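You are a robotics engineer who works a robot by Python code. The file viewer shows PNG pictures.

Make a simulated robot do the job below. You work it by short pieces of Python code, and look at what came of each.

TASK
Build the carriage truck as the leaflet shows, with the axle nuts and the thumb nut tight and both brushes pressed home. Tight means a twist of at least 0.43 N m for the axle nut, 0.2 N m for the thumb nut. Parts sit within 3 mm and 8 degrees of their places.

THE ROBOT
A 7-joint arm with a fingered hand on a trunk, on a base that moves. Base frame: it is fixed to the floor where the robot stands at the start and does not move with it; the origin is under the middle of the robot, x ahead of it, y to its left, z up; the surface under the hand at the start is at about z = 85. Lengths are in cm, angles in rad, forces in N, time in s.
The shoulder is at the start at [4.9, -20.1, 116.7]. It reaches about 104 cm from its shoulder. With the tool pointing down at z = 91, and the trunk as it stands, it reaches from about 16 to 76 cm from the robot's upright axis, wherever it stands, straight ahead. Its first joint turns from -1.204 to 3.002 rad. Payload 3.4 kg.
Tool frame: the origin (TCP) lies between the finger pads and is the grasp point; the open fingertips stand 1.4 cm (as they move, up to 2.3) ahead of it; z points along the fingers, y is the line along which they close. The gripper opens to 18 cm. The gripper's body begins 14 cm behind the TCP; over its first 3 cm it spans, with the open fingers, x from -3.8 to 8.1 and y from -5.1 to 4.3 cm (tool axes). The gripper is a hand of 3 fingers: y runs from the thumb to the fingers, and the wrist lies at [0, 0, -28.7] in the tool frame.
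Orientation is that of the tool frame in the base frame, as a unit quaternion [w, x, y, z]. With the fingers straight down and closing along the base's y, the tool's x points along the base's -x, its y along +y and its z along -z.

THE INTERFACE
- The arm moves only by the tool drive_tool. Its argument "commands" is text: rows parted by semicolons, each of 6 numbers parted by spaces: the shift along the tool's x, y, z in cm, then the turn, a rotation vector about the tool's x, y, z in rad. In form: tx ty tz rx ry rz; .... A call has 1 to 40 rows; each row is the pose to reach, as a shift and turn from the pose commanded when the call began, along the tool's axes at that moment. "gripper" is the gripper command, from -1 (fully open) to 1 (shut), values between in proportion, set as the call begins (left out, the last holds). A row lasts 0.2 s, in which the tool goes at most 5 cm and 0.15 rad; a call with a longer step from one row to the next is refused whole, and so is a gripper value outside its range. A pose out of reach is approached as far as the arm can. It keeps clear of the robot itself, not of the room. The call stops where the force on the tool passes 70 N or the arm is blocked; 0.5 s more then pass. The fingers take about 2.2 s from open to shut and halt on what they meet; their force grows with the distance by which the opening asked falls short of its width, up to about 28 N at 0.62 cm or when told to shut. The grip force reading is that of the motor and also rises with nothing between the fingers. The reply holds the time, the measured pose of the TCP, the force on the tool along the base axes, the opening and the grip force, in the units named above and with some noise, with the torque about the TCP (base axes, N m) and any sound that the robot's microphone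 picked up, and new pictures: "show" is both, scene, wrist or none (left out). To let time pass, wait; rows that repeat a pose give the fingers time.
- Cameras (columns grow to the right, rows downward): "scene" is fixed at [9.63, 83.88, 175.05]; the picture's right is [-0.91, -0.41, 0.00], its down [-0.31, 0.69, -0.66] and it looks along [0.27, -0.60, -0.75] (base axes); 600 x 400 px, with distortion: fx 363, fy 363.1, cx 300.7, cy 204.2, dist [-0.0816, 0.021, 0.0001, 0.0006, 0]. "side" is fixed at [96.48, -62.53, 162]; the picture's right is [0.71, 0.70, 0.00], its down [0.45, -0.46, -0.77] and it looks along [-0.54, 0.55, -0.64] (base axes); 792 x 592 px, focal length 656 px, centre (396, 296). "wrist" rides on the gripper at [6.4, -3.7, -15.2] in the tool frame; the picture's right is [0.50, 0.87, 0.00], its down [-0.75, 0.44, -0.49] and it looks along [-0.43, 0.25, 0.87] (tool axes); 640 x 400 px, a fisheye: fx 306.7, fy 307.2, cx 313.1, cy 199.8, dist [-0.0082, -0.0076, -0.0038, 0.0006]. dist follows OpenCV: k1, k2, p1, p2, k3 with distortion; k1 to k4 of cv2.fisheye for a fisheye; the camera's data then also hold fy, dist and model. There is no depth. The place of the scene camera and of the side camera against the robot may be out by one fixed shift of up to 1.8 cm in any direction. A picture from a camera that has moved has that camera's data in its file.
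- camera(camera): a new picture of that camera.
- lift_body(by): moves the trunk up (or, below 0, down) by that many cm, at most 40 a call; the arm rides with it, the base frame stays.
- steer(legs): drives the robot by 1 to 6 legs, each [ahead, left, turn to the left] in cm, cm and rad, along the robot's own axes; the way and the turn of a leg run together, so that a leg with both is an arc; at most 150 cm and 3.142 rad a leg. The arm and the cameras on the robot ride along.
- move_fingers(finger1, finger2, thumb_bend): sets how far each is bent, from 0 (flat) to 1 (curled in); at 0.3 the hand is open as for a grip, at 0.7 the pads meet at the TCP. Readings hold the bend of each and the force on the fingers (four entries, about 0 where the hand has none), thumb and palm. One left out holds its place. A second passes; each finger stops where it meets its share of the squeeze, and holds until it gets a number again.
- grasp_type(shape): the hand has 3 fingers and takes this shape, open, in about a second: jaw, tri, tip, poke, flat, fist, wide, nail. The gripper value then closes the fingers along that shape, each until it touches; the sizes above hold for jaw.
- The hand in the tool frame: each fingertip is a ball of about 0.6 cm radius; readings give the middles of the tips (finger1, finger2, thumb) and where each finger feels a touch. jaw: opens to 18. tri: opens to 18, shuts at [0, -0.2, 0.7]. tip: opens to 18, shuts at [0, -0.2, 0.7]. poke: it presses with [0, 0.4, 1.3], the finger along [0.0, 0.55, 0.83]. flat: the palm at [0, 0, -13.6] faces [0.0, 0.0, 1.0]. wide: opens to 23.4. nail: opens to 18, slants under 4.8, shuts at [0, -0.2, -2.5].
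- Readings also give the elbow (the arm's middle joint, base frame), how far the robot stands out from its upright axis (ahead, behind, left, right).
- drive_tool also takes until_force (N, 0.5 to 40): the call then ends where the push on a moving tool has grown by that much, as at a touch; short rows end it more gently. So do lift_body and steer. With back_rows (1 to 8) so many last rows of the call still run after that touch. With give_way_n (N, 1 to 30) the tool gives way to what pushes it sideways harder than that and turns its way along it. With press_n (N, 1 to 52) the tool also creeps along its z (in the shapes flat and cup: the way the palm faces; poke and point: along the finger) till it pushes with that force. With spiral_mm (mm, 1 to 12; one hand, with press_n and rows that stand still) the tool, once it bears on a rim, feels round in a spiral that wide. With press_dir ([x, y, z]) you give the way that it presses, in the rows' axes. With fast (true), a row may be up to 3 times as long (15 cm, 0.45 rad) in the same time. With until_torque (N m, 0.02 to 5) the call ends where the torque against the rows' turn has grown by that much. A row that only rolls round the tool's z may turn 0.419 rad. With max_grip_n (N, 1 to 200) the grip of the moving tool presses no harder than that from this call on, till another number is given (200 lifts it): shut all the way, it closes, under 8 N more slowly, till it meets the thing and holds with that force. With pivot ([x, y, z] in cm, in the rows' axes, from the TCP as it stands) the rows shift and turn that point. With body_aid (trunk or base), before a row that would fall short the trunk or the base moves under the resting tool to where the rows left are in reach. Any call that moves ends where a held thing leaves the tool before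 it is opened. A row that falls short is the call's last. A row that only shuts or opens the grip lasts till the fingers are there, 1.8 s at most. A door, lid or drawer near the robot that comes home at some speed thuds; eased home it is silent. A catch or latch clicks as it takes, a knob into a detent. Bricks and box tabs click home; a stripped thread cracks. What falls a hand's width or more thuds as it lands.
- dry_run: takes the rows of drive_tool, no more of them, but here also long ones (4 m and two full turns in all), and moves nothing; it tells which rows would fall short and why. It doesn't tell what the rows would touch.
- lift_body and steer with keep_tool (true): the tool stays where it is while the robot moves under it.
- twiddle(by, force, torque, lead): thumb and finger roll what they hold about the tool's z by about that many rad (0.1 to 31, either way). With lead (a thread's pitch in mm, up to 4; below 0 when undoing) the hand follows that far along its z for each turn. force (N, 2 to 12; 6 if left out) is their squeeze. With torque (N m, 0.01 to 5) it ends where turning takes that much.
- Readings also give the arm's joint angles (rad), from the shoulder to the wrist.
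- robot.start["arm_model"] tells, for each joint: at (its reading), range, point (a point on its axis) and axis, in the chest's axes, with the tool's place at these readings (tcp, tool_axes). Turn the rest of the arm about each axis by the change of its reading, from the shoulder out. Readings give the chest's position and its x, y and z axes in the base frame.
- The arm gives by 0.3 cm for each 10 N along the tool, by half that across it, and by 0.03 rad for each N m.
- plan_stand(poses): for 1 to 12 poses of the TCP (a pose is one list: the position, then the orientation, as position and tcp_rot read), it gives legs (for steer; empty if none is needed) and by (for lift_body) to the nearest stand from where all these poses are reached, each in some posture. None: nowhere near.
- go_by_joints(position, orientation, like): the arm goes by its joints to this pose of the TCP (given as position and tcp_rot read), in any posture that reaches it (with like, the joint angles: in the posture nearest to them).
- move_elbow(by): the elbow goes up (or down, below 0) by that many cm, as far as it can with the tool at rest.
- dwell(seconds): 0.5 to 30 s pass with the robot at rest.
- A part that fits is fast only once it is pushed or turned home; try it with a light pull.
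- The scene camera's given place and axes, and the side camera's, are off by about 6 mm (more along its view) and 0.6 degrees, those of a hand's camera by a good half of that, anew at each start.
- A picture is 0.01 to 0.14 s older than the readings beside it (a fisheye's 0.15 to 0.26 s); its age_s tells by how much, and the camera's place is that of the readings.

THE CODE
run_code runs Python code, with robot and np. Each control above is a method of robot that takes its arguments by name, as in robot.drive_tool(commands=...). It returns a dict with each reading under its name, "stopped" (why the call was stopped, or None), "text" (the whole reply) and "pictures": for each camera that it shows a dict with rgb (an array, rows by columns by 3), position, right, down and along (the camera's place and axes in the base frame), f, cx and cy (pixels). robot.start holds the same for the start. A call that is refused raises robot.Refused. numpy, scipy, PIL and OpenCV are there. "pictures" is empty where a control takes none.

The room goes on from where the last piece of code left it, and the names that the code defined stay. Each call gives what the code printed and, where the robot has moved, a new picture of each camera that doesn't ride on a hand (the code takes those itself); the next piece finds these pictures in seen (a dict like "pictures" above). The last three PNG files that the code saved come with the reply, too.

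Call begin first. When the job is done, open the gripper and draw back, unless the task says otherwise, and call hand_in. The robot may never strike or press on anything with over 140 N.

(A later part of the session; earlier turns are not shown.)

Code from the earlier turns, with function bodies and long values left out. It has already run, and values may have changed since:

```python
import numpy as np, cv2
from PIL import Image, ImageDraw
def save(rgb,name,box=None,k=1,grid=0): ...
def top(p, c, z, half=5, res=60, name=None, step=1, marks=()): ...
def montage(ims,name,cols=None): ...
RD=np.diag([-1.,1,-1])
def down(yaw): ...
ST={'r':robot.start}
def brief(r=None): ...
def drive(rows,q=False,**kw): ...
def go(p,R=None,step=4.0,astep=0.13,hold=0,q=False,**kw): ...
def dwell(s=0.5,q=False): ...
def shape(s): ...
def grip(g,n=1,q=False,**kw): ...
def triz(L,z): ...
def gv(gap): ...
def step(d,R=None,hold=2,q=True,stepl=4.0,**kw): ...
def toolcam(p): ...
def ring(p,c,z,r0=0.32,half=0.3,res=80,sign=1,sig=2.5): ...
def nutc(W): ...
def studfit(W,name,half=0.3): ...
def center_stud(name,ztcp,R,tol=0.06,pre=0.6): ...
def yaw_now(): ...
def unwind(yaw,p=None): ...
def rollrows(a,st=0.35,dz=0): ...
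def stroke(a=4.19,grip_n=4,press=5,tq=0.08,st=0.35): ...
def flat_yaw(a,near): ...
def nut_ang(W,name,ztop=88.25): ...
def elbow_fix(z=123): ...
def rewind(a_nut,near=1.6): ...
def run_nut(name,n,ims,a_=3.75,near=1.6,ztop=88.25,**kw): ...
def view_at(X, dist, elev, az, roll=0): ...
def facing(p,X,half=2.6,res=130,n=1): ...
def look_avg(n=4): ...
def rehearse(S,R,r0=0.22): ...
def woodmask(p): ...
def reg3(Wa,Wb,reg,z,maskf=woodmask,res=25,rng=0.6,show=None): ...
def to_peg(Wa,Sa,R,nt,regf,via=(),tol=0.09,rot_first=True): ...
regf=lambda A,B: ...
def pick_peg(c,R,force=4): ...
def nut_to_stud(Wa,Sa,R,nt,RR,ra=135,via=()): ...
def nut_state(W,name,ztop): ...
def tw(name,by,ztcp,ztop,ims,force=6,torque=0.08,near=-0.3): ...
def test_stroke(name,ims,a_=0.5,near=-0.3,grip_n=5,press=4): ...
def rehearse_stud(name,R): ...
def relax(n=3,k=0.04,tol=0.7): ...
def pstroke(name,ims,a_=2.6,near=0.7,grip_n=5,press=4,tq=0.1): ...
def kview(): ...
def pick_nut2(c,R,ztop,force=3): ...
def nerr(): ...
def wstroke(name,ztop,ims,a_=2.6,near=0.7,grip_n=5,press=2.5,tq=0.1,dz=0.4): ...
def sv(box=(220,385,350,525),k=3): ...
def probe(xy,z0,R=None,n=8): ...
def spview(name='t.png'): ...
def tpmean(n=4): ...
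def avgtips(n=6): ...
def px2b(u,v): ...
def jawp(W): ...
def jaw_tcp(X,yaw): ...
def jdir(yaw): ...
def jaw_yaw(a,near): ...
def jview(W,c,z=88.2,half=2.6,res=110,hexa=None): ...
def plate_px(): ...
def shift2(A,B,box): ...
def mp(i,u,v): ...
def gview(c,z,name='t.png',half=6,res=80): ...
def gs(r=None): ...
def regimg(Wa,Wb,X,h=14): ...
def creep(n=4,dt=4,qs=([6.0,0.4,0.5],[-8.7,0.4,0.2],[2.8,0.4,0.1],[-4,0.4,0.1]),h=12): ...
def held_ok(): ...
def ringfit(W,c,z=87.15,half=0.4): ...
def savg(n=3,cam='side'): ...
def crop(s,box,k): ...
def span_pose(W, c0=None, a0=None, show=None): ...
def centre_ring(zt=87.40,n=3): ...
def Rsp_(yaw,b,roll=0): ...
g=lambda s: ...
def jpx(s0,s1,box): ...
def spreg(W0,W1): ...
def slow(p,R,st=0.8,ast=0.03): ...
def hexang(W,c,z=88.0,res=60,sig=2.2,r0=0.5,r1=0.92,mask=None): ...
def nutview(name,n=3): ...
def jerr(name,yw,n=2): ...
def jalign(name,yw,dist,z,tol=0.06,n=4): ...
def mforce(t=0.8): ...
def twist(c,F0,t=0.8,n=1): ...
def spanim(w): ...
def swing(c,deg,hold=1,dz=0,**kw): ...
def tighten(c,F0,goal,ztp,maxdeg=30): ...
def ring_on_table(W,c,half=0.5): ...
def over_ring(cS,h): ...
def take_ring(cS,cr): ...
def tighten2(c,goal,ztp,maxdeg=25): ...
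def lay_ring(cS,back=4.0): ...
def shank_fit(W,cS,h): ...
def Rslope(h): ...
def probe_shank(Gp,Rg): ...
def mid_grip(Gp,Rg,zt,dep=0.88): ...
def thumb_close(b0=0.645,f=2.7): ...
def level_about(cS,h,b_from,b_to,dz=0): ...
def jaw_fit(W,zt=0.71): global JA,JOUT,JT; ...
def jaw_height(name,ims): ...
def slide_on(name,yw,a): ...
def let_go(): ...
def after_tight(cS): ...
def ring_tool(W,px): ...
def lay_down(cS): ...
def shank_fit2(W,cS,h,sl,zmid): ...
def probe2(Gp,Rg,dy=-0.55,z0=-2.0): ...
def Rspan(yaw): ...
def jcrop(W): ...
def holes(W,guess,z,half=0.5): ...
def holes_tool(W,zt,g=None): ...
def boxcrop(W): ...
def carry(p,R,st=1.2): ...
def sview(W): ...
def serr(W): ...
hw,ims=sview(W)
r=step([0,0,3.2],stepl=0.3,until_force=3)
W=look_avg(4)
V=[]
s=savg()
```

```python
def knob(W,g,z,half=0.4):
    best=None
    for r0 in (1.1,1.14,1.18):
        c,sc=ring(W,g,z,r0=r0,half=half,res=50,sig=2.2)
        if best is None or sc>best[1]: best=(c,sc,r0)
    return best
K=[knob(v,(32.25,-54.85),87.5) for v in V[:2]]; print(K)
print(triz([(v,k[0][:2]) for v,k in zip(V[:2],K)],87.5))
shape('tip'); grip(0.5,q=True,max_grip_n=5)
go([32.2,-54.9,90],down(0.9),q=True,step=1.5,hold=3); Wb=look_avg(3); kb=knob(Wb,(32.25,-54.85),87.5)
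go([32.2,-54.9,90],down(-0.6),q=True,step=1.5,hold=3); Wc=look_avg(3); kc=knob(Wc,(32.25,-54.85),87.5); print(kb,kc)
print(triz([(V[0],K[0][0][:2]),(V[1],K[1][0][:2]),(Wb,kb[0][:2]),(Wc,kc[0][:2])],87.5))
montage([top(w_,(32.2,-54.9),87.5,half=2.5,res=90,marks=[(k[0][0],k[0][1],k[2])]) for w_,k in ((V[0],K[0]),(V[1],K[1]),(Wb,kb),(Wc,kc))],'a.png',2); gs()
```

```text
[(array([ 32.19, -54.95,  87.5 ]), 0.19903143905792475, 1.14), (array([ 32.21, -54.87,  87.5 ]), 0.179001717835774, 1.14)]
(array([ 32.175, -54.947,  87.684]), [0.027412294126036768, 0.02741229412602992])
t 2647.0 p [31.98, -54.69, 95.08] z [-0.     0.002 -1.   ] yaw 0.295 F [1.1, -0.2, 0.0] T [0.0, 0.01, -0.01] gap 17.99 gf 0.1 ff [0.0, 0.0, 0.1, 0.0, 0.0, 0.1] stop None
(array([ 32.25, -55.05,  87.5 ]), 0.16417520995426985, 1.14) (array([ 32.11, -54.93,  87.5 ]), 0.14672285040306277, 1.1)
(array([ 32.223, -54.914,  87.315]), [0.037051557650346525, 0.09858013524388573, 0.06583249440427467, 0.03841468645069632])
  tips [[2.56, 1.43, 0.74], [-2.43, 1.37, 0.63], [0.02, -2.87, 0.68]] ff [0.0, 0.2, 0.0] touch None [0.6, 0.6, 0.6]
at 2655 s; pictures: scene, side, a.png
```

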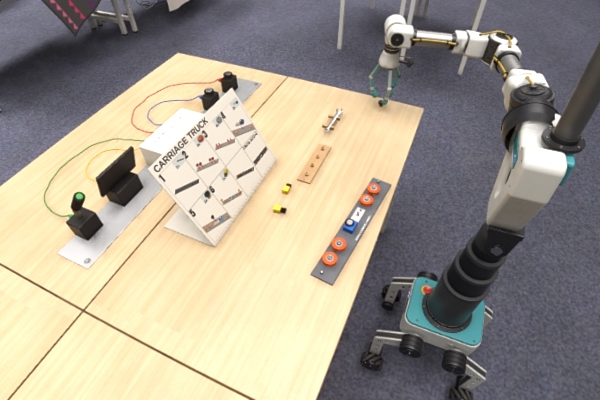

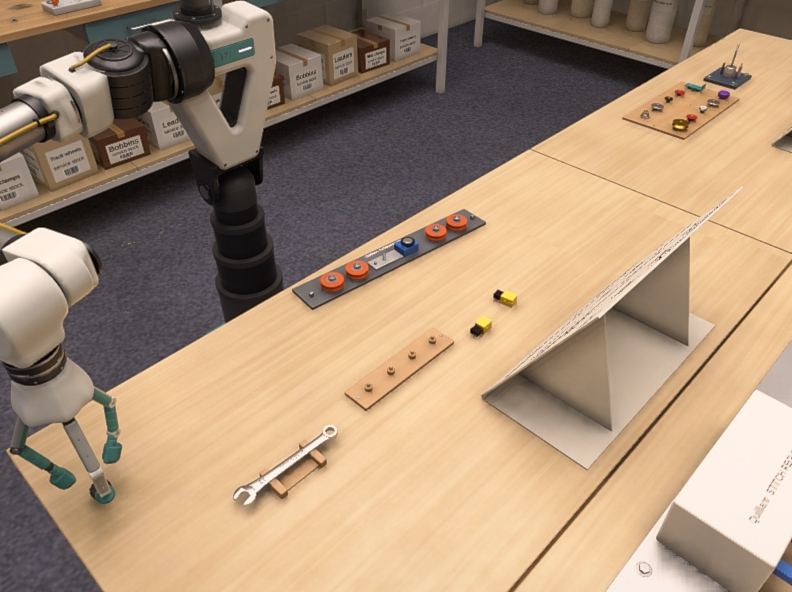

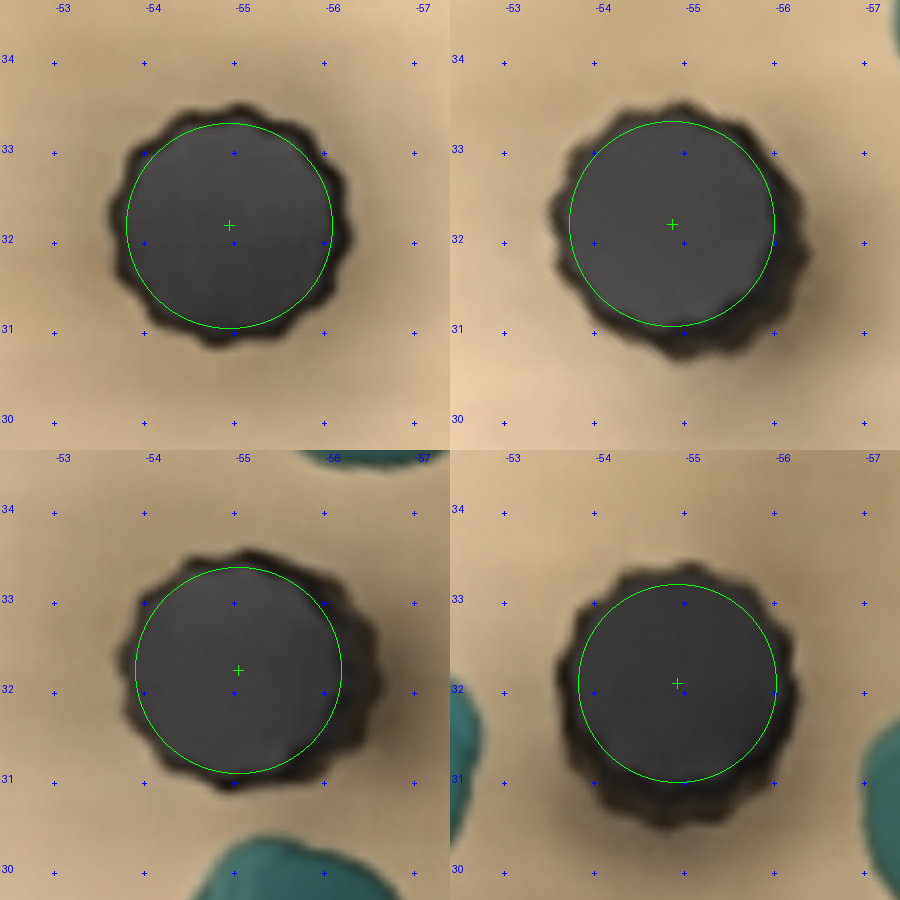

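```python
cK=np.array([32.21,-54.92,87.4])
go([cK[0],cK[1],90],down(0.3),q=True,step=1.5,hold=2); grip(0.97,q=True,max_grip_n=3); gs()
e=cK*[1,1,0]+[0,0,89.3]-tpmean(1); step(e,stepl=0.2,until_force=2.2)
r=step([0,0,-0.9],stepl=0.05,until_force=2.0); print(r['stopped'])
for i in range(3):
    r=dwell(0.5,q=True); print(r['position'],r['mean force'],r.get('touch'))
print(tpmean(2)); step([0,0,1.0],stepl=0.3); grip(0.55,q=True,max_grip_n=5)
W=look_avg(3); print(knob(W,cK,87.4))
```

```text
tips [[0.49, 0.33, 0.78], [-0.58, 0.31, 0.7], [0.01, -0.34, 0.71]] ff [0.1, 0.0, 0.0] touch None [0.7, 0.7, 0.7]
stopped in row 12: the force on the tool changed by as much as was asked; the commanded pose now lies on the row's line, as far along as the tool got
[32.19, -55.08, 88.83] [0.06, 0.05, -0.02] None
[32.2, -55.07, 88.84] [-0.07, 0.15, 0.14] None
[32.2, -55.07, 88.83] [0.16, -0.14, -0.11] None
[ 32.231 -55.039  88.868]
(array([ 32.17, -55.  ,  87.4 ]), 0.1847985890134586, 1.14)
at 2667 s; pictures: scene, side
```

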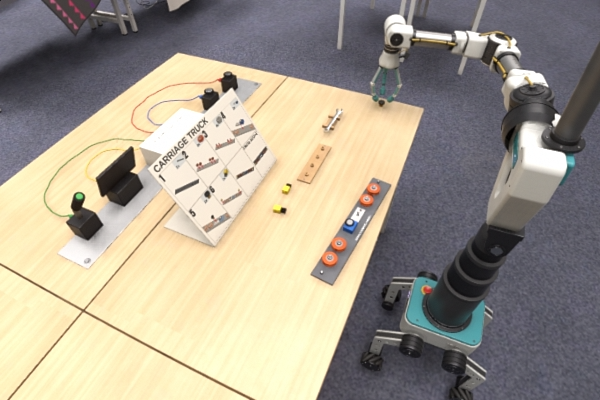

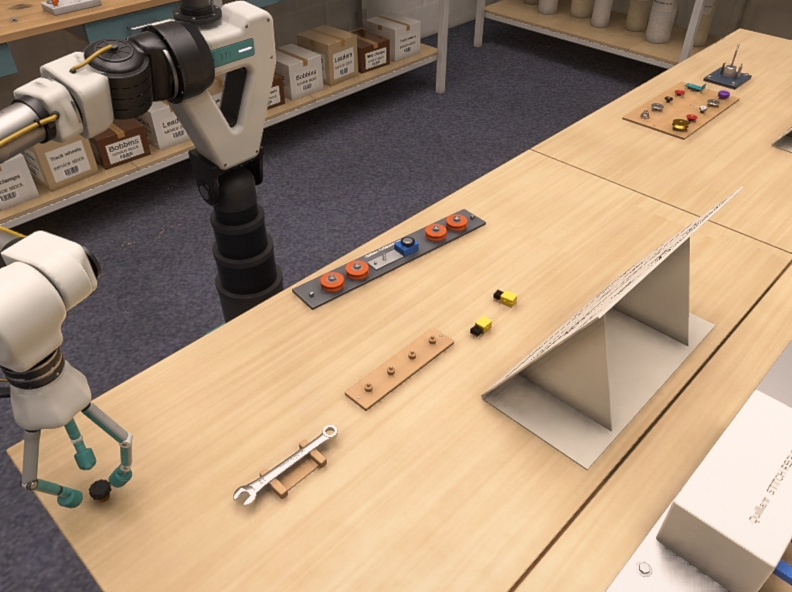

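```python
ZK=87.38
for z in (88.6,87.68,87.68,87.68):
    W=look_avg(2); c,sc,r0=knob(W,cK,ZK); e=np.r_[c[:2],z]-W['TP']; print(c.round(2),round(sc,2),e.round(2))
    if z<88 and np.hypot(*e[:2])<0.07 and abs(e[2])<0.06: break
    step(e*[0.9,0.9,1],stepl=0.2,until_force=2.5)
kt0=W['TR'].T@(c-W['TP']); print(kt0)
r=drive([np.zeros(6)]*8,gripper=1,max_grip_n=5,q=False); gs(); z_grip=tpmean(2)[2]
def knob_tool(W,zt):
    c,sc,r0=knob(toolcam(W),(0,0),-zt,half=0.45); return RD@c,sc
W=look_avg(3); ZT=z_grip-ZK; print(ZT,knob_tool(W,ZT)); ims=[crop(W,(263,125,363,225),5)]
step([0,0,0.6],stepl=0.1); gs(); W=look_avg(3); print(knob_tool(W,ZT)); ims.append(crop(W,(263,125,363,225),5)); montage(ims,'m.png',2)
save(crop(savg(),(60,450,140,520),10),'s.png')
```

```text
[ 32.17 -55.    87.38] 0.18 [ 0.04  0.17 -1.41]
[ 32.19 -55.02  87.38] 0.17 [-0.02 -0.1  -0.87]
[ 32.15 -54.9   87.38] 0.17 [-0.   -0.08  0.17]
[ 32.23 -54.88  87.38] 0.18 [ 0.06  0.1  -0.09]
[-0.086  0.077  0.391]
t 2675.2 p [32.29, -54.94, 87.72] z [-0.002  0.002 -1.   ] yaw 0.303 F [0.1, 0.1, 0.5] T [0.0, 0.02, 0.01] gap 2.25 gf 4.7 ff [4.3, 4.2, 0.1, 0.0, 4.5, 0.0] stop None
  tips [[1.6, 0.99, 0.68], [-1.5, 0.95, 0.66], [0.01, -1.69, 0.71]] ff [4.3, 4.2, 4.5] touch [[1.12, 0.78, 0.65], [-1.12, 0.74, 0.69], [-0.06, -1.3, 0.72]] [0.65, 0.65, 0.65]
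0.3692364924378069 (array([0.01 , 0.07 , 0.369]), 0.19042229325858206)
  tips [[1.6, 0.99, 0.68], [-1.5, 0.95, 0.66], [0.01, -1.69, 0.71]] ff [4.4, 4.1, 4.4] touch [[1.2, 0.82, 0.64], [-1.06, 0.66, 0.63], [-0.08, -1.34, 0.78]] [0.65, 0.65, 0.65]
(array([0.01 , 0.07 , 0.369]), 0.18986546809880306)
at 2677 s; pictures: scene, side, m.png, s.png
```

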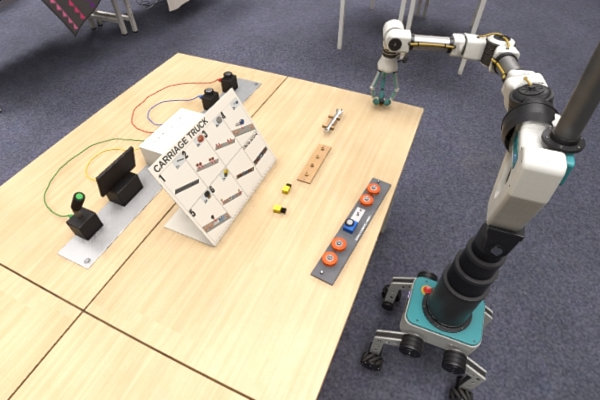

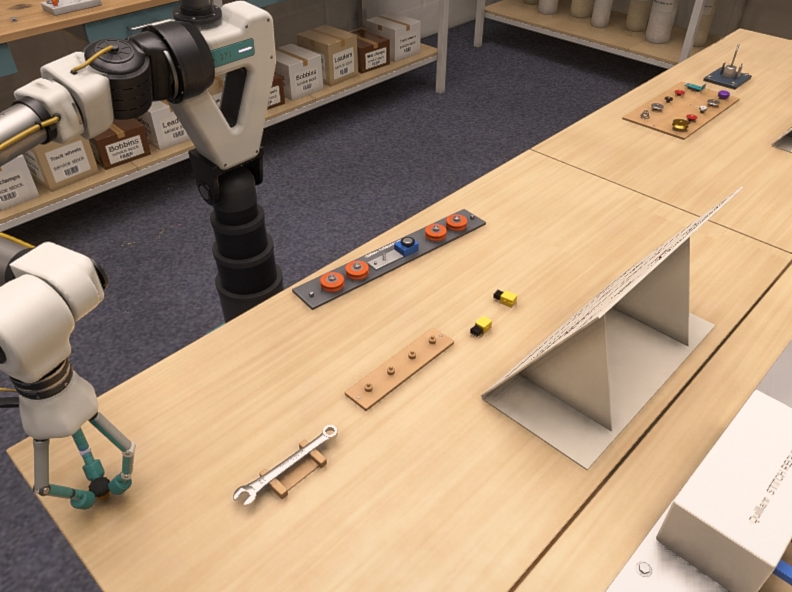

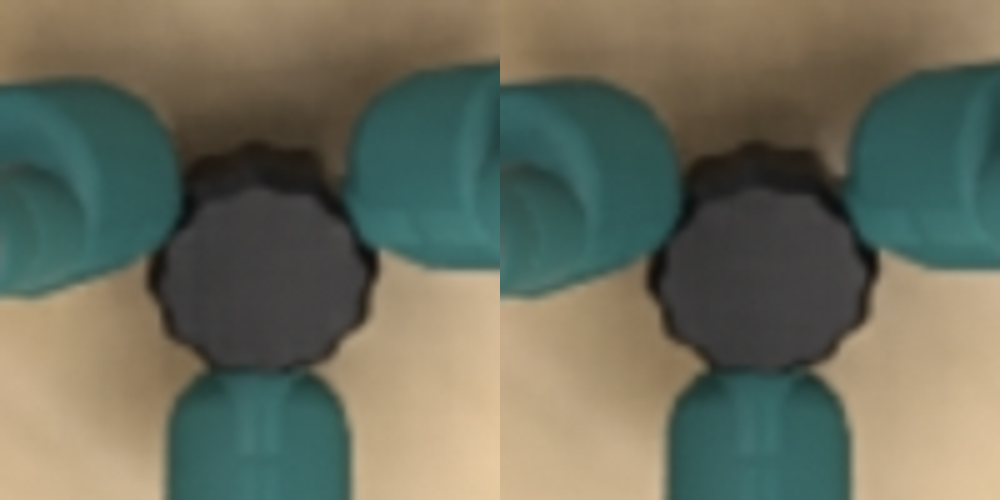

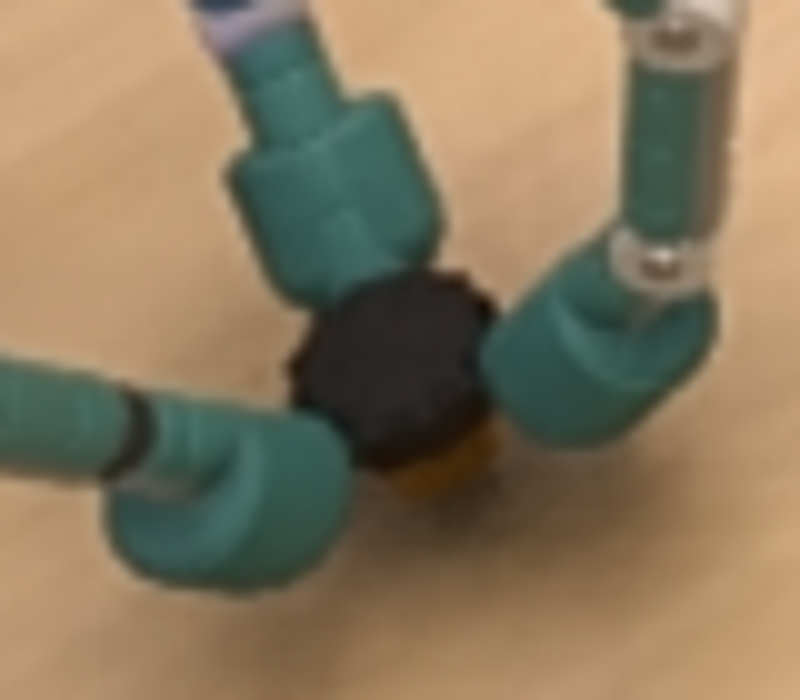

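```python
carry([33,-45,89.0],down(0.5),st=0.8); carry([31,8.6,89.0],down(0.94))
carry([28,10,91.5],down(0.94),st=0.6); carry([22.7,10.7,91.5],down(0.94),st=0.6)
Wa=look_avg(4); KT,sc=knob_tool(Wa,ZT); print(KT,sc,Wa['TP']); Image.fromarray(Wa['rgb'].astype(np.uint8)).save('w.png')
save(top(Wa,(22.4,7.6),88.05,half=2.2,res=150),'a.png'); save(crop(savg(),(345,205,445,285),9),'s.png')
```

```text
t 2680.2 p [32.93, -44.85, 89.1] z [ 0.005  0.003 -1.   ] yaw 0.499 F [-0.3, 0.0, -0.3] T [0.02, 0.0, 0.02] gap 2.24 gf 4.8 ff [4.1, 3.9, 0.0, 0.1, 4.5, 0.0] stop None
  tips [[1.45, 0.88, 0.68], [-1.5, 0.95, 0.66], [0.01, -1.69, 0.71]] ff [4.1, 3.9, 4.5] touch [[1.24, 0.83, 0.72], [-1.11, 0.58, 0.64], [0.01, -1.35, 0.69]] [0.65, 0.65, 0.65]
t 2690.3 p [31.03, 8.82, 89.09] z [ 0.003  0.004 -1.   ] yaw 0.94 F [0.2, 0.1, -0.4] T [-0.02, -0.01, -0.03] gap 2.33 gf 5.2 ff [4.2, 4.3, 0.0, 0.0, 4.4, 0.1] stop None
  tips [[1.55, 0.96, 0.71], [-1.5, 0.95, 0.66], [0.01, -1.69, 0.71]] ff [4.2, 4.3, 4.4] touch [[1.26, 0.84, 0.71], [-1.22, 0.73, 0.64], [-0.05, -1.32, 0.69]] [0.65, 0.65, 0.65]
t 2692.2 p [27.91, 9.81, 91.36] z [-0.004 -0.002 -1.   ] yaw 0.941 F [-1.1, -0.6, -1.1] T [0.03, -0.02, -0.02] gap 2.27 gf 5.0 ff [4.2, 3.9, 0.0, 0.0, 4.5, 0.0] stop None
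  tips [[1.59, 0.89, 0.76], [-1.5, 0.95, 0.66], [0.01, -1.69, 0.71]] ff [4.2, 3.9, 4.5] touch [[1.21, 0.67, 0.71], [-1.16, 0.73, 0.66], [0.05, -1.33, 0.65]] [0.65, 0.65, 0.65]
t 2694.6 p [22.76, 10.75, 91.64] z [-0.004 -0.002 -1.   ] yaw 0.941 F [-0.5, 0.3, -0.7] T [0.0, 0.0, 0.01] gap 2.27 gf 4.8 ff [4.6, 4.0, 0.0, 0.0, 4.6, 0.0] stop None
  tips [[1.48, 0.9, 0.7], [-1.5, 0.95, 0.66], [0.01, -1.69, 0.71]] ff [4.6, 4.0, 4.6] touch [[1.18, 0.71, 0.65], [-1.2, 0.73, 0.68], [0.0, -1.29, 0.73]] [0.65, 0.65, 0.65]
[-0.03   0.07   0.369] 0.1899847592806022 [22.751 10.769 91.649]
at 2695 s; pictures: scene, side, w.png, a.png, s.png
```

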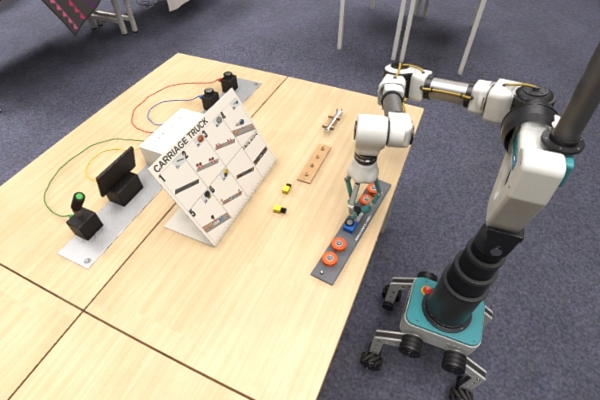

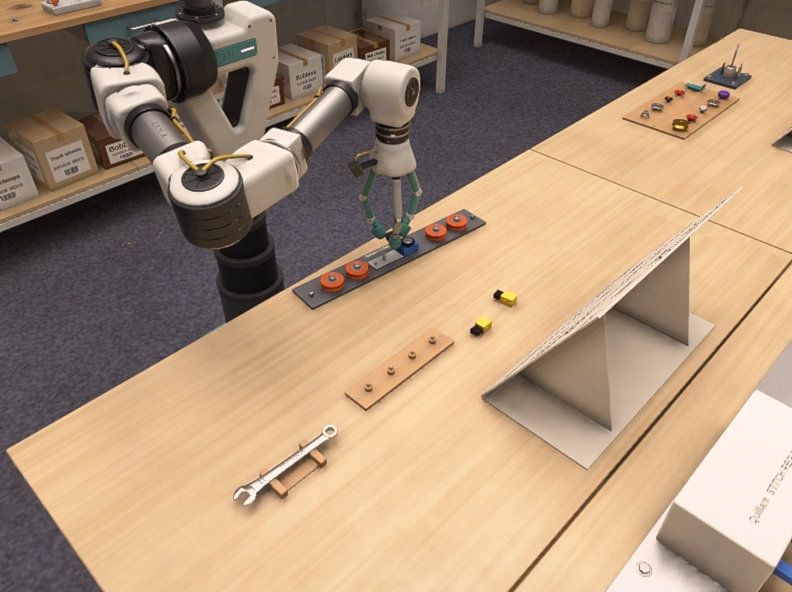

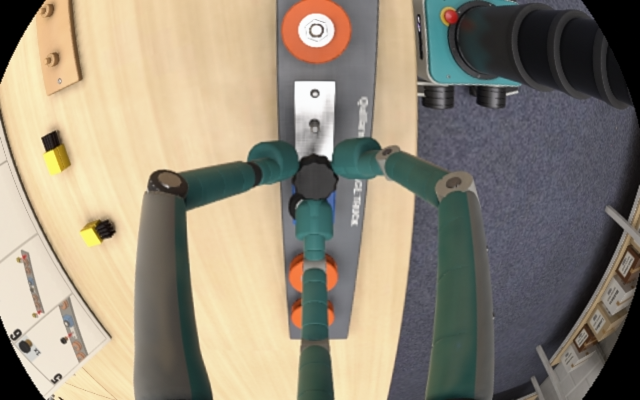

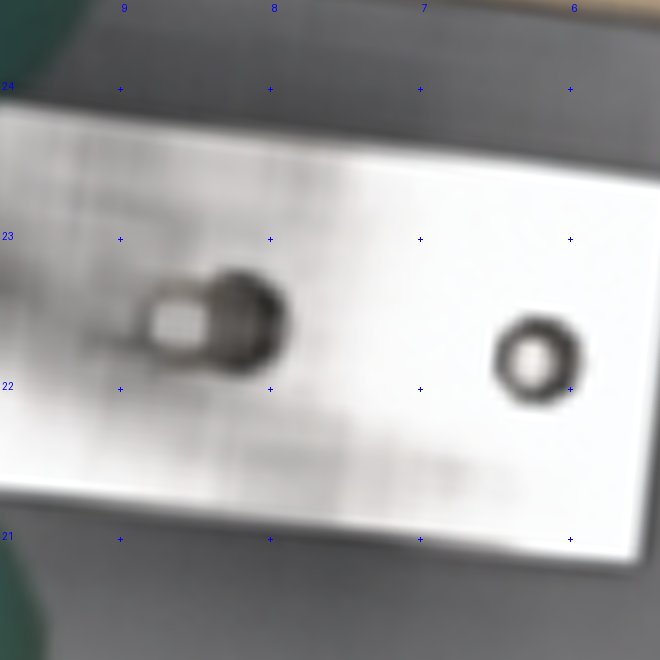

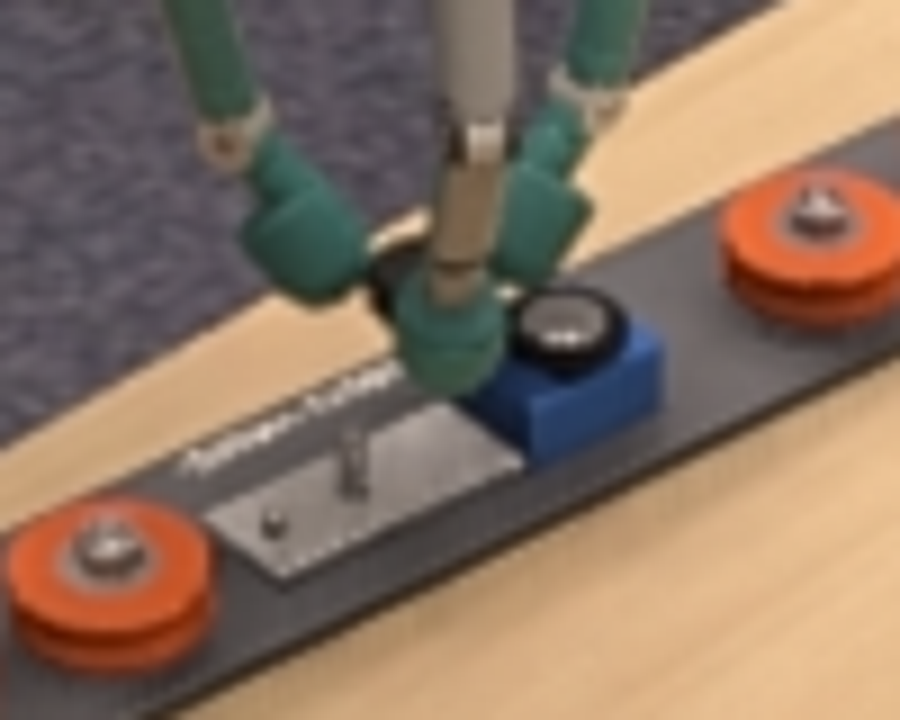

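```python
cT,s1=ring(Wa,(22.43,8.6),88.05,r0=0.19,half=0.15,sig=2.0); ph0,s2=ring(Wa,(22.2,6.4),85.85,r0=0.32,half=0.3,sign=-1,sig=2.0); print(cT,s1,ph0,s2)
th0,s3=ring(Wa,(22.43,8.6),85.85,r0=0.37,half=0.3,sign=-1,sig=2.0); print(th0,s3)
DT=cT-ph0; HK=2.38
def kerr(n=3):
    W=look_avg(n); kt,sc=knob_tool(W,ZT); ph,s2=ring(W,ph0[:2],85.85,r0=0.32,half=0.3,sign=-1,sig=2.0)
    B=W['TP']+W['TR']@(kt+[0,0,HK]); return W,ph+DT-B,kt,B,s2
for it,hgt in enumerate((0.7,0.35,0.3,0.3,0.3)):
    W,e,kt,B,s2=kerr(); print(e.round(2),kt.round(2),round(s2,2))
    if it>1 and np.hypot(*e[:2])<0.05: break
    step(e*[0.9,0.9,1]+[0,0,hgt],down(0.94),stepl=0.3,until_force=2.5)
save(crop(W,(263,90,363,230),6),'w.png'); save(crop(savg(),(345,205,445,285),9),'s.png'); gs()
```

```text
[22.43  8.6  88.05] 0.20799341154638812 [22.212  6.575 85.85 ] 0.29108802466574785
[22.492  8.75  85.85 ] 0.21134799235299426
[-0.27 -2.23 -0.85] [-0.03  0.07  0.37] 0.29
[ 0.17 -0.17 -0.64] [-0.01  0.07  0.37] 0.28
[-0.14 -0.02 -0.38] [-0.05  0.07  0.37] 0.27
[ 0.03 -0.03 -0.34] [-0.05  0.07  0.37] 0.27
  tips [[1.48, 0.9, 0.7], [-1.5, 0.95, 0.66], [0.01, -1.69, 0.71]] ff [5.0, 3.8, 4.6] touch [[1.11, 0.72, 0.69], [-1.19, 0.71, 0.74], [0.02, -1.28, 0.68]] [0.65, 0.65, 0.65]
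at 2698 s; pictures: scene, side, w.png, s.png
```

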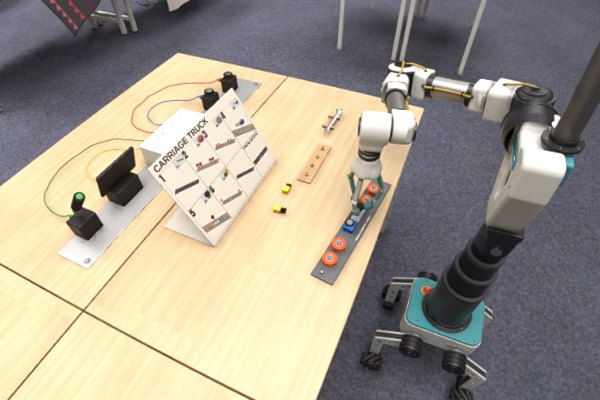

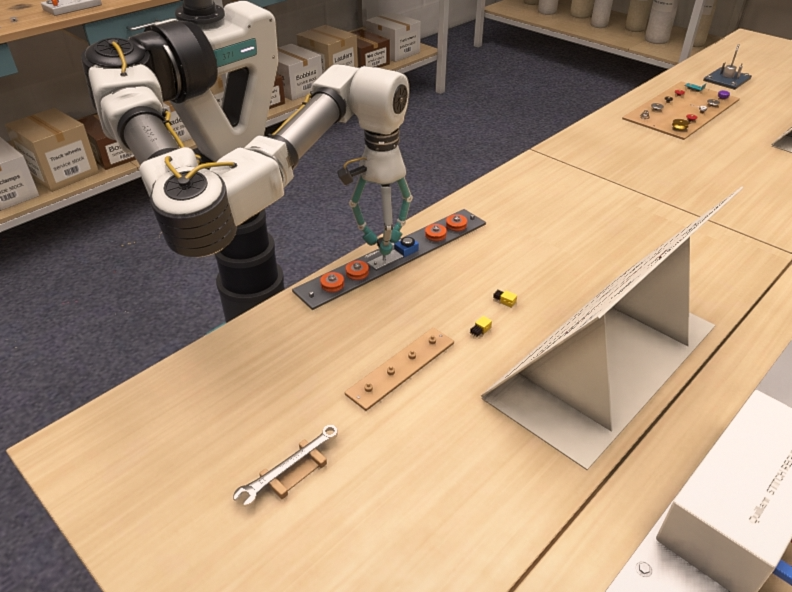

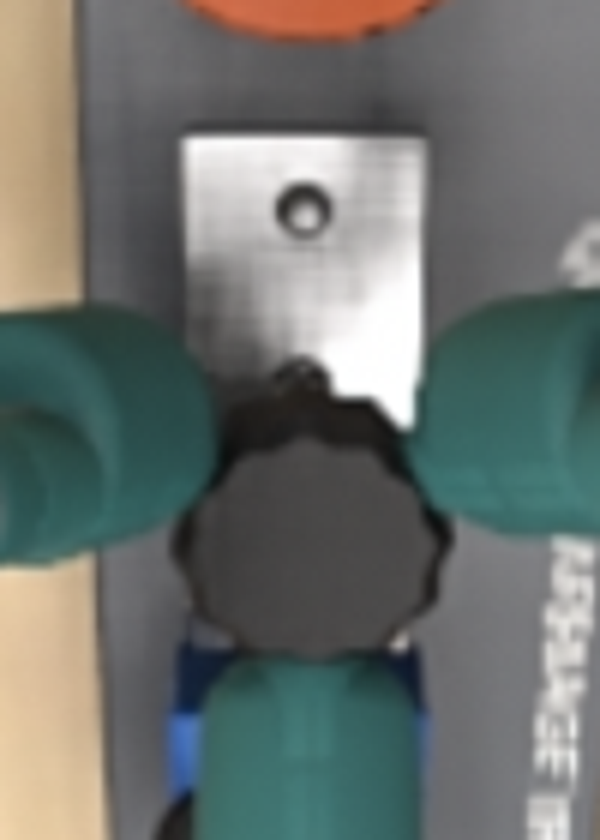

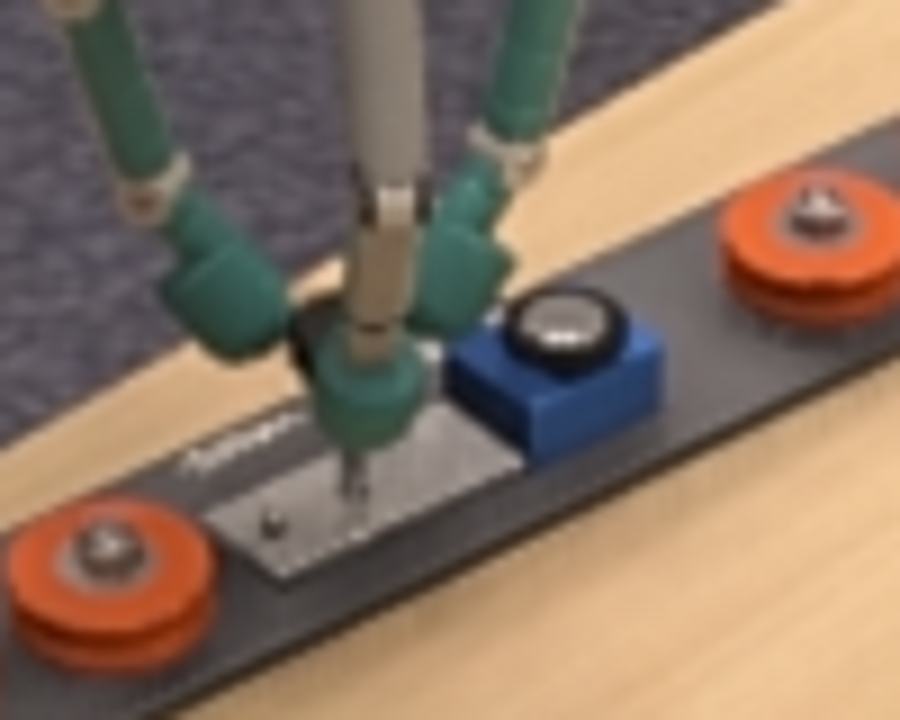

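```python
DT=DT+[0,0.02,0]
for k in range(8):
    W,e,kt,B,s2=kerr(2); F,T=mforce(0.6); print('bottom z',B[2].round(2),'e',e[:2].round(2),kt[:2].round(2),'F',F.round(1),T.round(2))
    if F[2]>1.0: break
    r=step(np.clip(e*[0.5,0.5,0],-0.05,0.05)+[0,0,-0.16],stepl=0.05,until_force=2.5)
gs(); save(crop(W,(263,90,363,230),6),'w.png')
```

```text
bottom z 88.39 e [ 0.03 -0.01] [-0.05  0.07] F [ 0.3 -0.  -0.4] [0.03 0.   0.  ]
bottom z 88.22 e [ 0.04 -0.01] [-0.05  0.11] F [ 0.1 -0.   0. ] [ 0.02 -0.02  0.03]
bottom z 88.05 e [ 0.05 -0.02] [-0.03  0.09] F [ 0.2 -0.2 -0.2] [ 0.01  0.   -0.01]
bottom z 87.89 e [-0.01  0.14] [-0.01  0.07] F [-0.1  0.3 -0.3] [-0.02  0.    0.02]
bottom z 87.79 e [-0.02  0.05] [-0.03  0.07] F [ 0.2  0.2 -0.6] [ 0.    0.01 -0.01]
bottom z 87.55 e [-0.1  -0.05] [-0.01  0.09] F [-0.   0.2 -0.1] [ 0.02 -0.06  0.02]
bottom z 87.31 e [0.   0.01] [0.01 0.07] F [-0.2  0.  -0.4] [0.02 0.   0.  ]
bottom z 87.18 e [-0.   -0.08] [-0.03  0.09] F [-0.2 -0.3 -0.1] [0.   0.02 0.03]
  tips [[1.59, 0.91, 0.71], [-1.51, 0.92, 0.7], [-0.03, -1.72, 0.7]] ff [4.2, 4.2, 4.4] touch [[1.21, 0.76, 0.62], [-1.26, 0.71, 0.72], [-0.01, -1.26, 0.68]] [0.65, 0.65, 0.65]
at 2715 s; pictures: scene, side, w.png
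```

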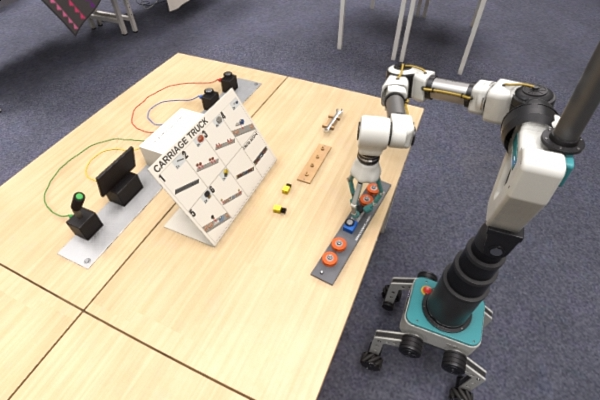

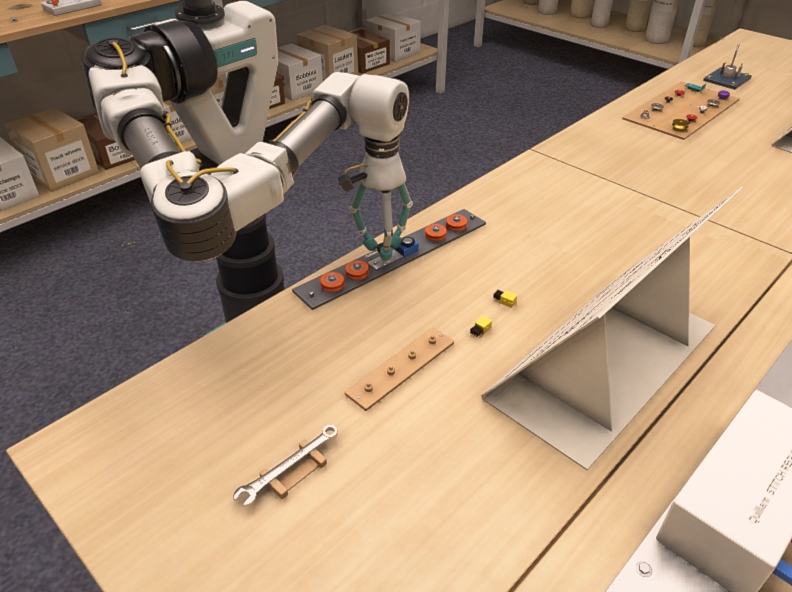

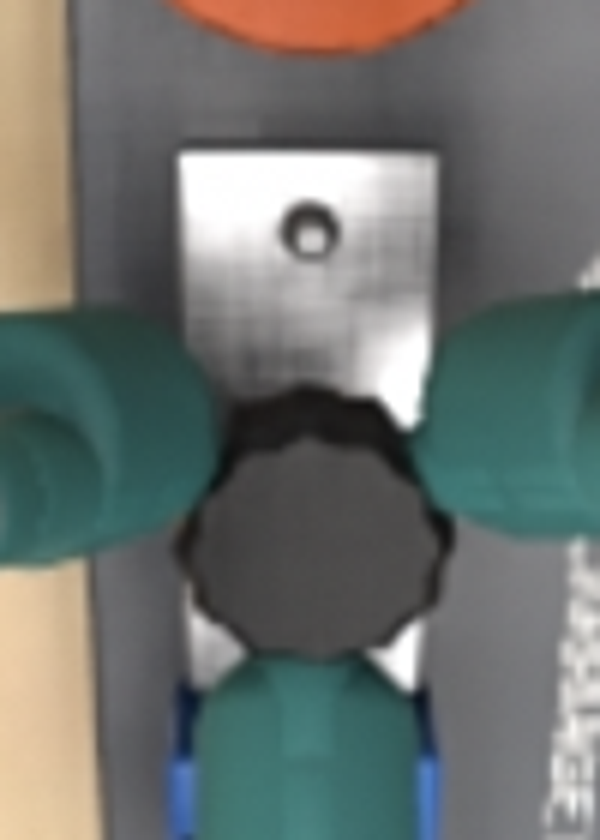

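```python
for k in range(9):
    W,e,kt,B,s2=kerr(2); F,T=mforce(0.6); print('bottom z',B[2].round(2),'e',e[:2].round(2),kt[:2].round(2),'F',F.round(1),T.round(2))
    if F[2]>1.0: break
    r=step(np.clip(e*[0.5,0.5,0],-0.05,0.05)+[0,0,-0.15],stepl=0.05,until_force=2.5)
    if r['stopped']: print(r['stopped'][:40])
gs(); save(crop(W,(263,90,363,230),6),'w.png'); print(ST['r']['elbow'],ST['r']['joint angles'])
```

```text
bottom z 87.08 e [0.09 0.01] [0.01 0.09] F [ 0.4 -0.1 -0.3] [ 0.01  0.03 -0.01]
bottom z 87.03 e [-0.07  0.06] [-0.01  0.09] F [-0.3  0.3 -0.3] [-0.01  0.02  0.  ]
bottom z 86.68 e [-0.04  0.02] [-0.01  0.09] F [-0.3  0.5 -0. ] [0.03 0.   0.  ]
bottom z 86.74 e [-0.05  0.04] [-0.07  0.09] F [0.1 0.8 0.1] [ 0.02 -0.01  0.04]
stopped in row 2: the force on the tool 
bottom z 86.7 e [-0.01  0.04] [-0.05  0.11] F [-0.2  1.2 -1.3] [ 0.   -0.02  0.  ]
bottom z 86.55 e [-0.    0.01] [-0.03  0.07] F [1.5 0.2 1.3] [-0.02  0.   -0.01]
  tips [[1.48, 0.9, 0.73], [-1.6, 0.9, 0.57], [-0.07, -1.68, 0.67]] ff [4.3, 4.0, 5.4] touch [[1.05, 0.69, 0.69], [-1.2, 0.7, 0.69], [-0.02, -1.29, 0.74]] [0.65, 0.65, 0.65]
[21.93, -27.95, 113.17] [1.445, 0.356, -1.449, 2.21, 1.456, -1.717, -0.672]
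at 2725 s; pictures: scene, side, w.png
```

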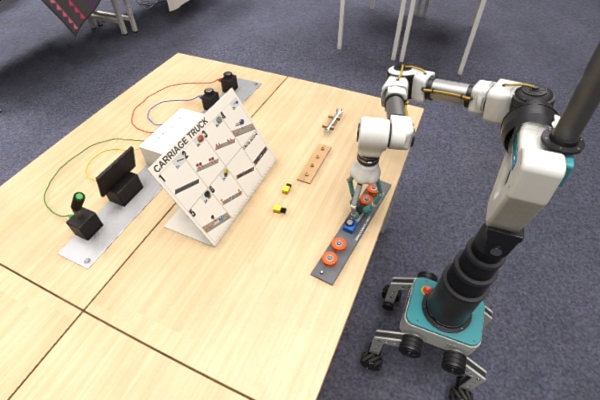

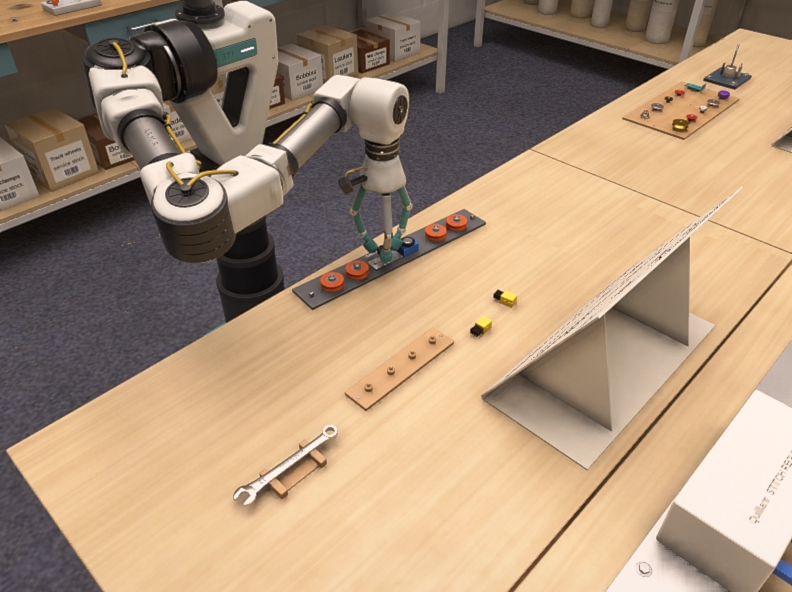

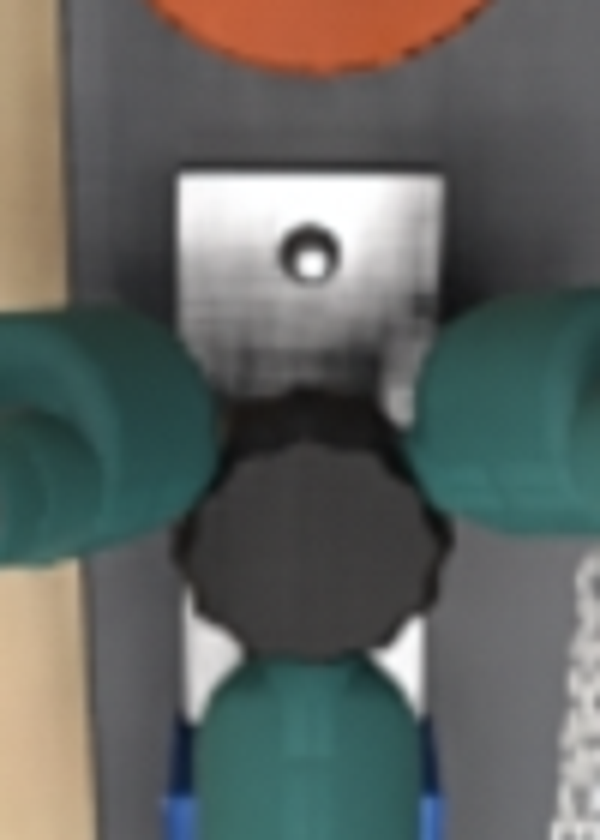

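```python
z0=tpmean(2)[2]
r=drive(rollrows(3.3,0.2),press_n=2.5,until_torque=0.1,q=False); gs(); z1=tpmean(2)[2]; print(z0,z1,mforce(),r.get('heard'))
for k in range(4):
    r=step([0,0,0.08],stepl=0.04); F,T=mforce(); print(tpmean(1).round(2),F.round(1)); gs()
    if F[2]<-2: break
save(crop(savg(),(345,205,445,285),9),'s.png')
```

```text
t 2728.6 p [22.54, 8.55, 89.31] z [-0.     0.011 -1.   ] yaw -2.364 F [-2.0, 0.6, 0.7] T [0.02, 0.02, 0.0] gap 2.37 gf 5.1 ff [3.8, 4.7, 0.0, 0.1, 5.7, 0.0] stop None
  tips [[1.48, 0.9, 0.73], [-1.48, 0.95, 0.62], [-0.07, -1.68, 0.67]] ff [3.8, 4.7, 5.7] touch [[1.16, 0.7, 0.67], [-1.21, 0.61, 0.66], [0.06, -1.36, 0.72]] [0.65, 0.65, 0.65]
89.30249877143602 89.26054571435893 (array([-2.  ,  0.65,  0.93]), array([-0.01,  0.  , -0.01])) None
[22.47  8.5  89.28] [-0.2  2.4  0.1]
  tips [[1.58, 0.85, 0.7], [-1.56, 0.73, 0.62], [-0.05, -1.8, 0.68]] ff [4.6, 3.5, 6.1] touch [[1.16, 0.74, 0.68], [-1.04, 0.57, 0.61], [0.0, -1.42, 0.73]] [0.65, 0.65, 0.65]
[22.47  8.52 89.29] [-0.3  2.5  0. ]
  tips [[1.65, 0.9, 0.71], [-1.56, 0.73, 0.62], [-0.05, -1.8, 0.68]] ff [4.3, 3.4, 5.6] touch [[1.2, 0.69, 0.7], [-1.18, 0.6, 0.6], [0.04, -1.31, 0.68]] [0.65, 0.65, 0.65]
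[22.47  8.53 89.39] [ 0.1  2.2 -1.7]
  tips [[1.65, 0.9, 0.71], [-1.48, 0.81, 0.62], [-0.04, -1.85, 0.67]] ff [4.6, 3.1, 5.0] touch [[1.19, 0.74, 0.67], [-1.14, 0.59, 0.66], [0.02, -1.3, 0.73]] [0.65, 0.65, 0.65]
[22.51  8.55 89.41] [-1.   1.4 -2.4]
  tips [[1.59, 0.78, 0.77], [-1.48, 0.81, 0.62], [-0.04, -1.85, 0.67]] ff [4.0, 3.4, 5.3] touch [[1.17, 0.67, 0.63], [-1.12, 0.58, 0.74], [-0.02, -1.37, 0.79]] [0.65, 0.65, 0.65]
at 2736 s; pictures: scene, side, s.png
```

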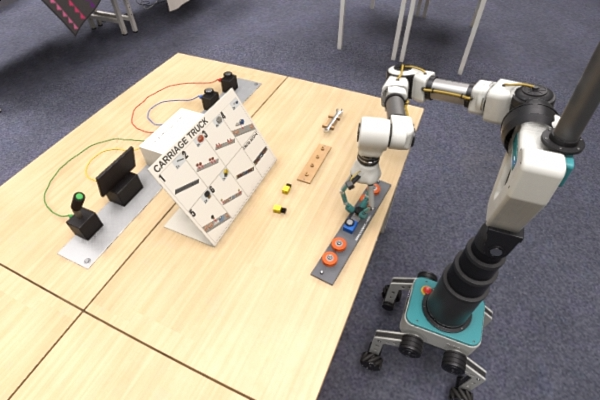

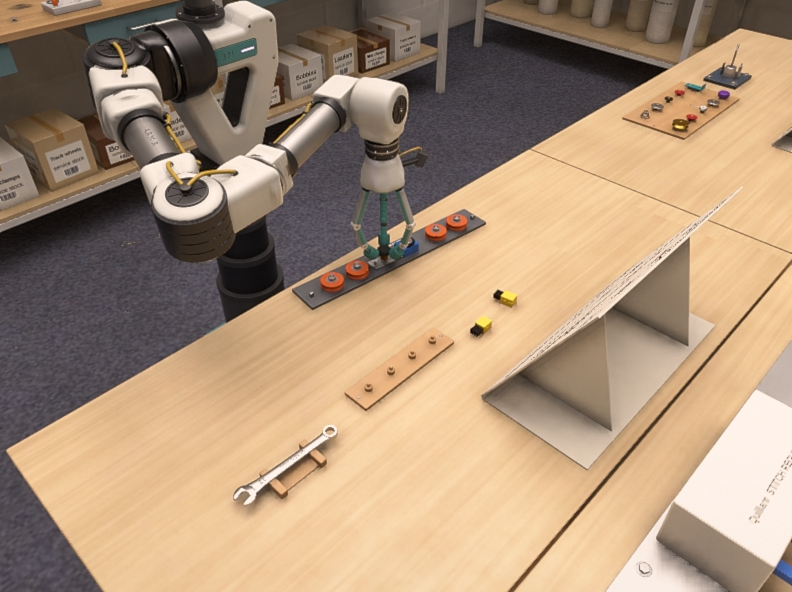

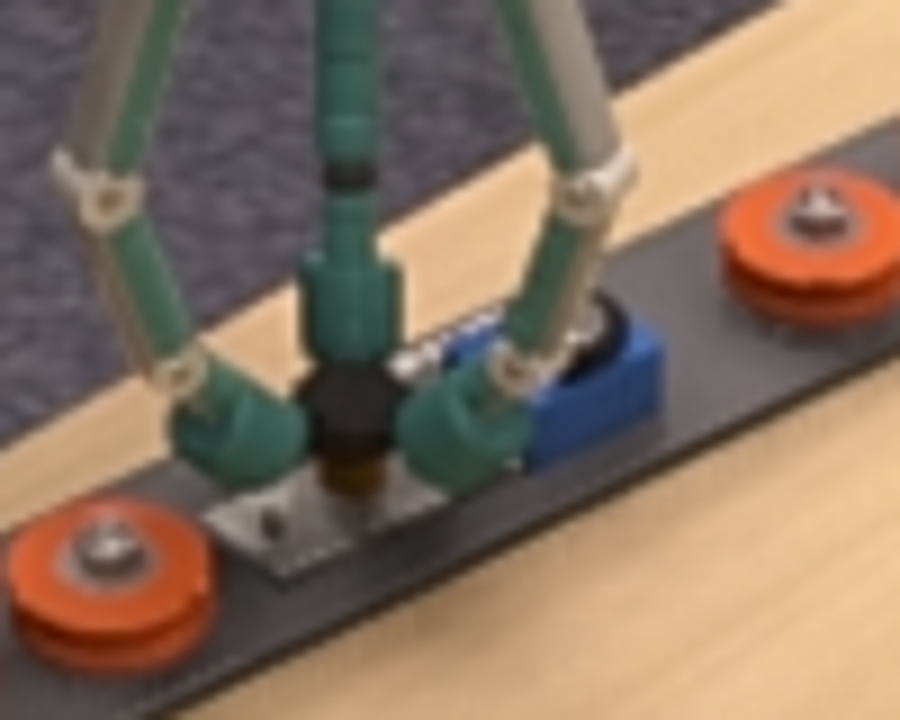

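```python
KZ=88.92; cA=np.array([22.47,8.62])
def kopen():
    grip(gv(3.2),q=True); elbow_fix(122)
def krewind(j_to):
    d=j_to-ST['r']['joint angles'][6]
    if abs(d)>0.02:
        rows=rollrows(d,0.4); drive(rows+[rows[-1]]*2,q=True)
def kheight():
    global KZ,cA
    L=[]
    for j in (0.5,-2.64):
        krewind(j); W=look_avg(3); c,sc,r0=knob(W,cA,KZ); L.append((W,c[:2]))
    P,res_=triz(L,KZ); return P,W
def kcentre(ztop,dz=0.36,yaw=None):
    for it in range(5):
        W=look_avg(2); c,sc,r0=knob(W,cA,ztop); e=np.r_[c[:2],ztop+dz]-W['TP']
        if np.hypot(*e[:2])<0.07 and abs(e[2])<0.07: break
        step(e*[0.85,0.85,0.9],down(yaw_now()),stepl=0.15,until_force=2.5)
    return e
def kstroke(a=5.3,tq=0.08,grip_n=5):
    r=drive([np.zeros(6)]*7,gripper=1,max_grip_n=grip_n,q=True); j0=r['joint angles'][6]; f0=r['finger forces']; t0=r.get('touch')
    r=drive(rollrows(a,0.3),press_n=2.0,until_torque=tq,q=True); da=r['joint angles'][6]-j0
    print('  stroke',round(da,2),'z',r['position'][2],'F',r['wrist_force'],'T',r['wrist_torque'],'ff',[r['finger forces'][i] for i in (0,1,4)],'touch z',[None if t is None else t[2] for t in (r.get('touch') or [])],r['stopped'],r.get('heard'))
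    return r,da
KTOT=3.3; KLOG=[]
for n in range(2):
    kopen(); P,W=kheight(); KLOG.append((KTOT,P[2])); print('top',P.round(2),'turns',round(KTOT/6.283,2),ST['r']['elbow'][2])
    e=kcentre(KZ); r,da=kstroke(); KTOT+=da; KZ-=0.09*da/6.283
    if r['stopped']: break
save(crop(savg(),(345,205,445,285),9),'s.png')
```

```text
top [22.43  8.6  88.91] turns 0.53 121.9
  stroke 5.3 z 89.01 F [0.1, -1.9, 2.3] T [-0.06, 0.03, 0.06] ff [4.5, 5.6, 4.1] touch z [0.75, 0.76, 0.7] None None
top [22.41  8.6  88.86] turns 1.37 122.81
  stroke 5.29 z 88.97 F [0.6, -2.1, 1.6] T [0.0, 0.01, 0.04] ff [5.0, 4.8, 3.6] touch z [0.68, 0.7, 0.7] None None
at 2764 s; pictures: scene, side, s.png
```

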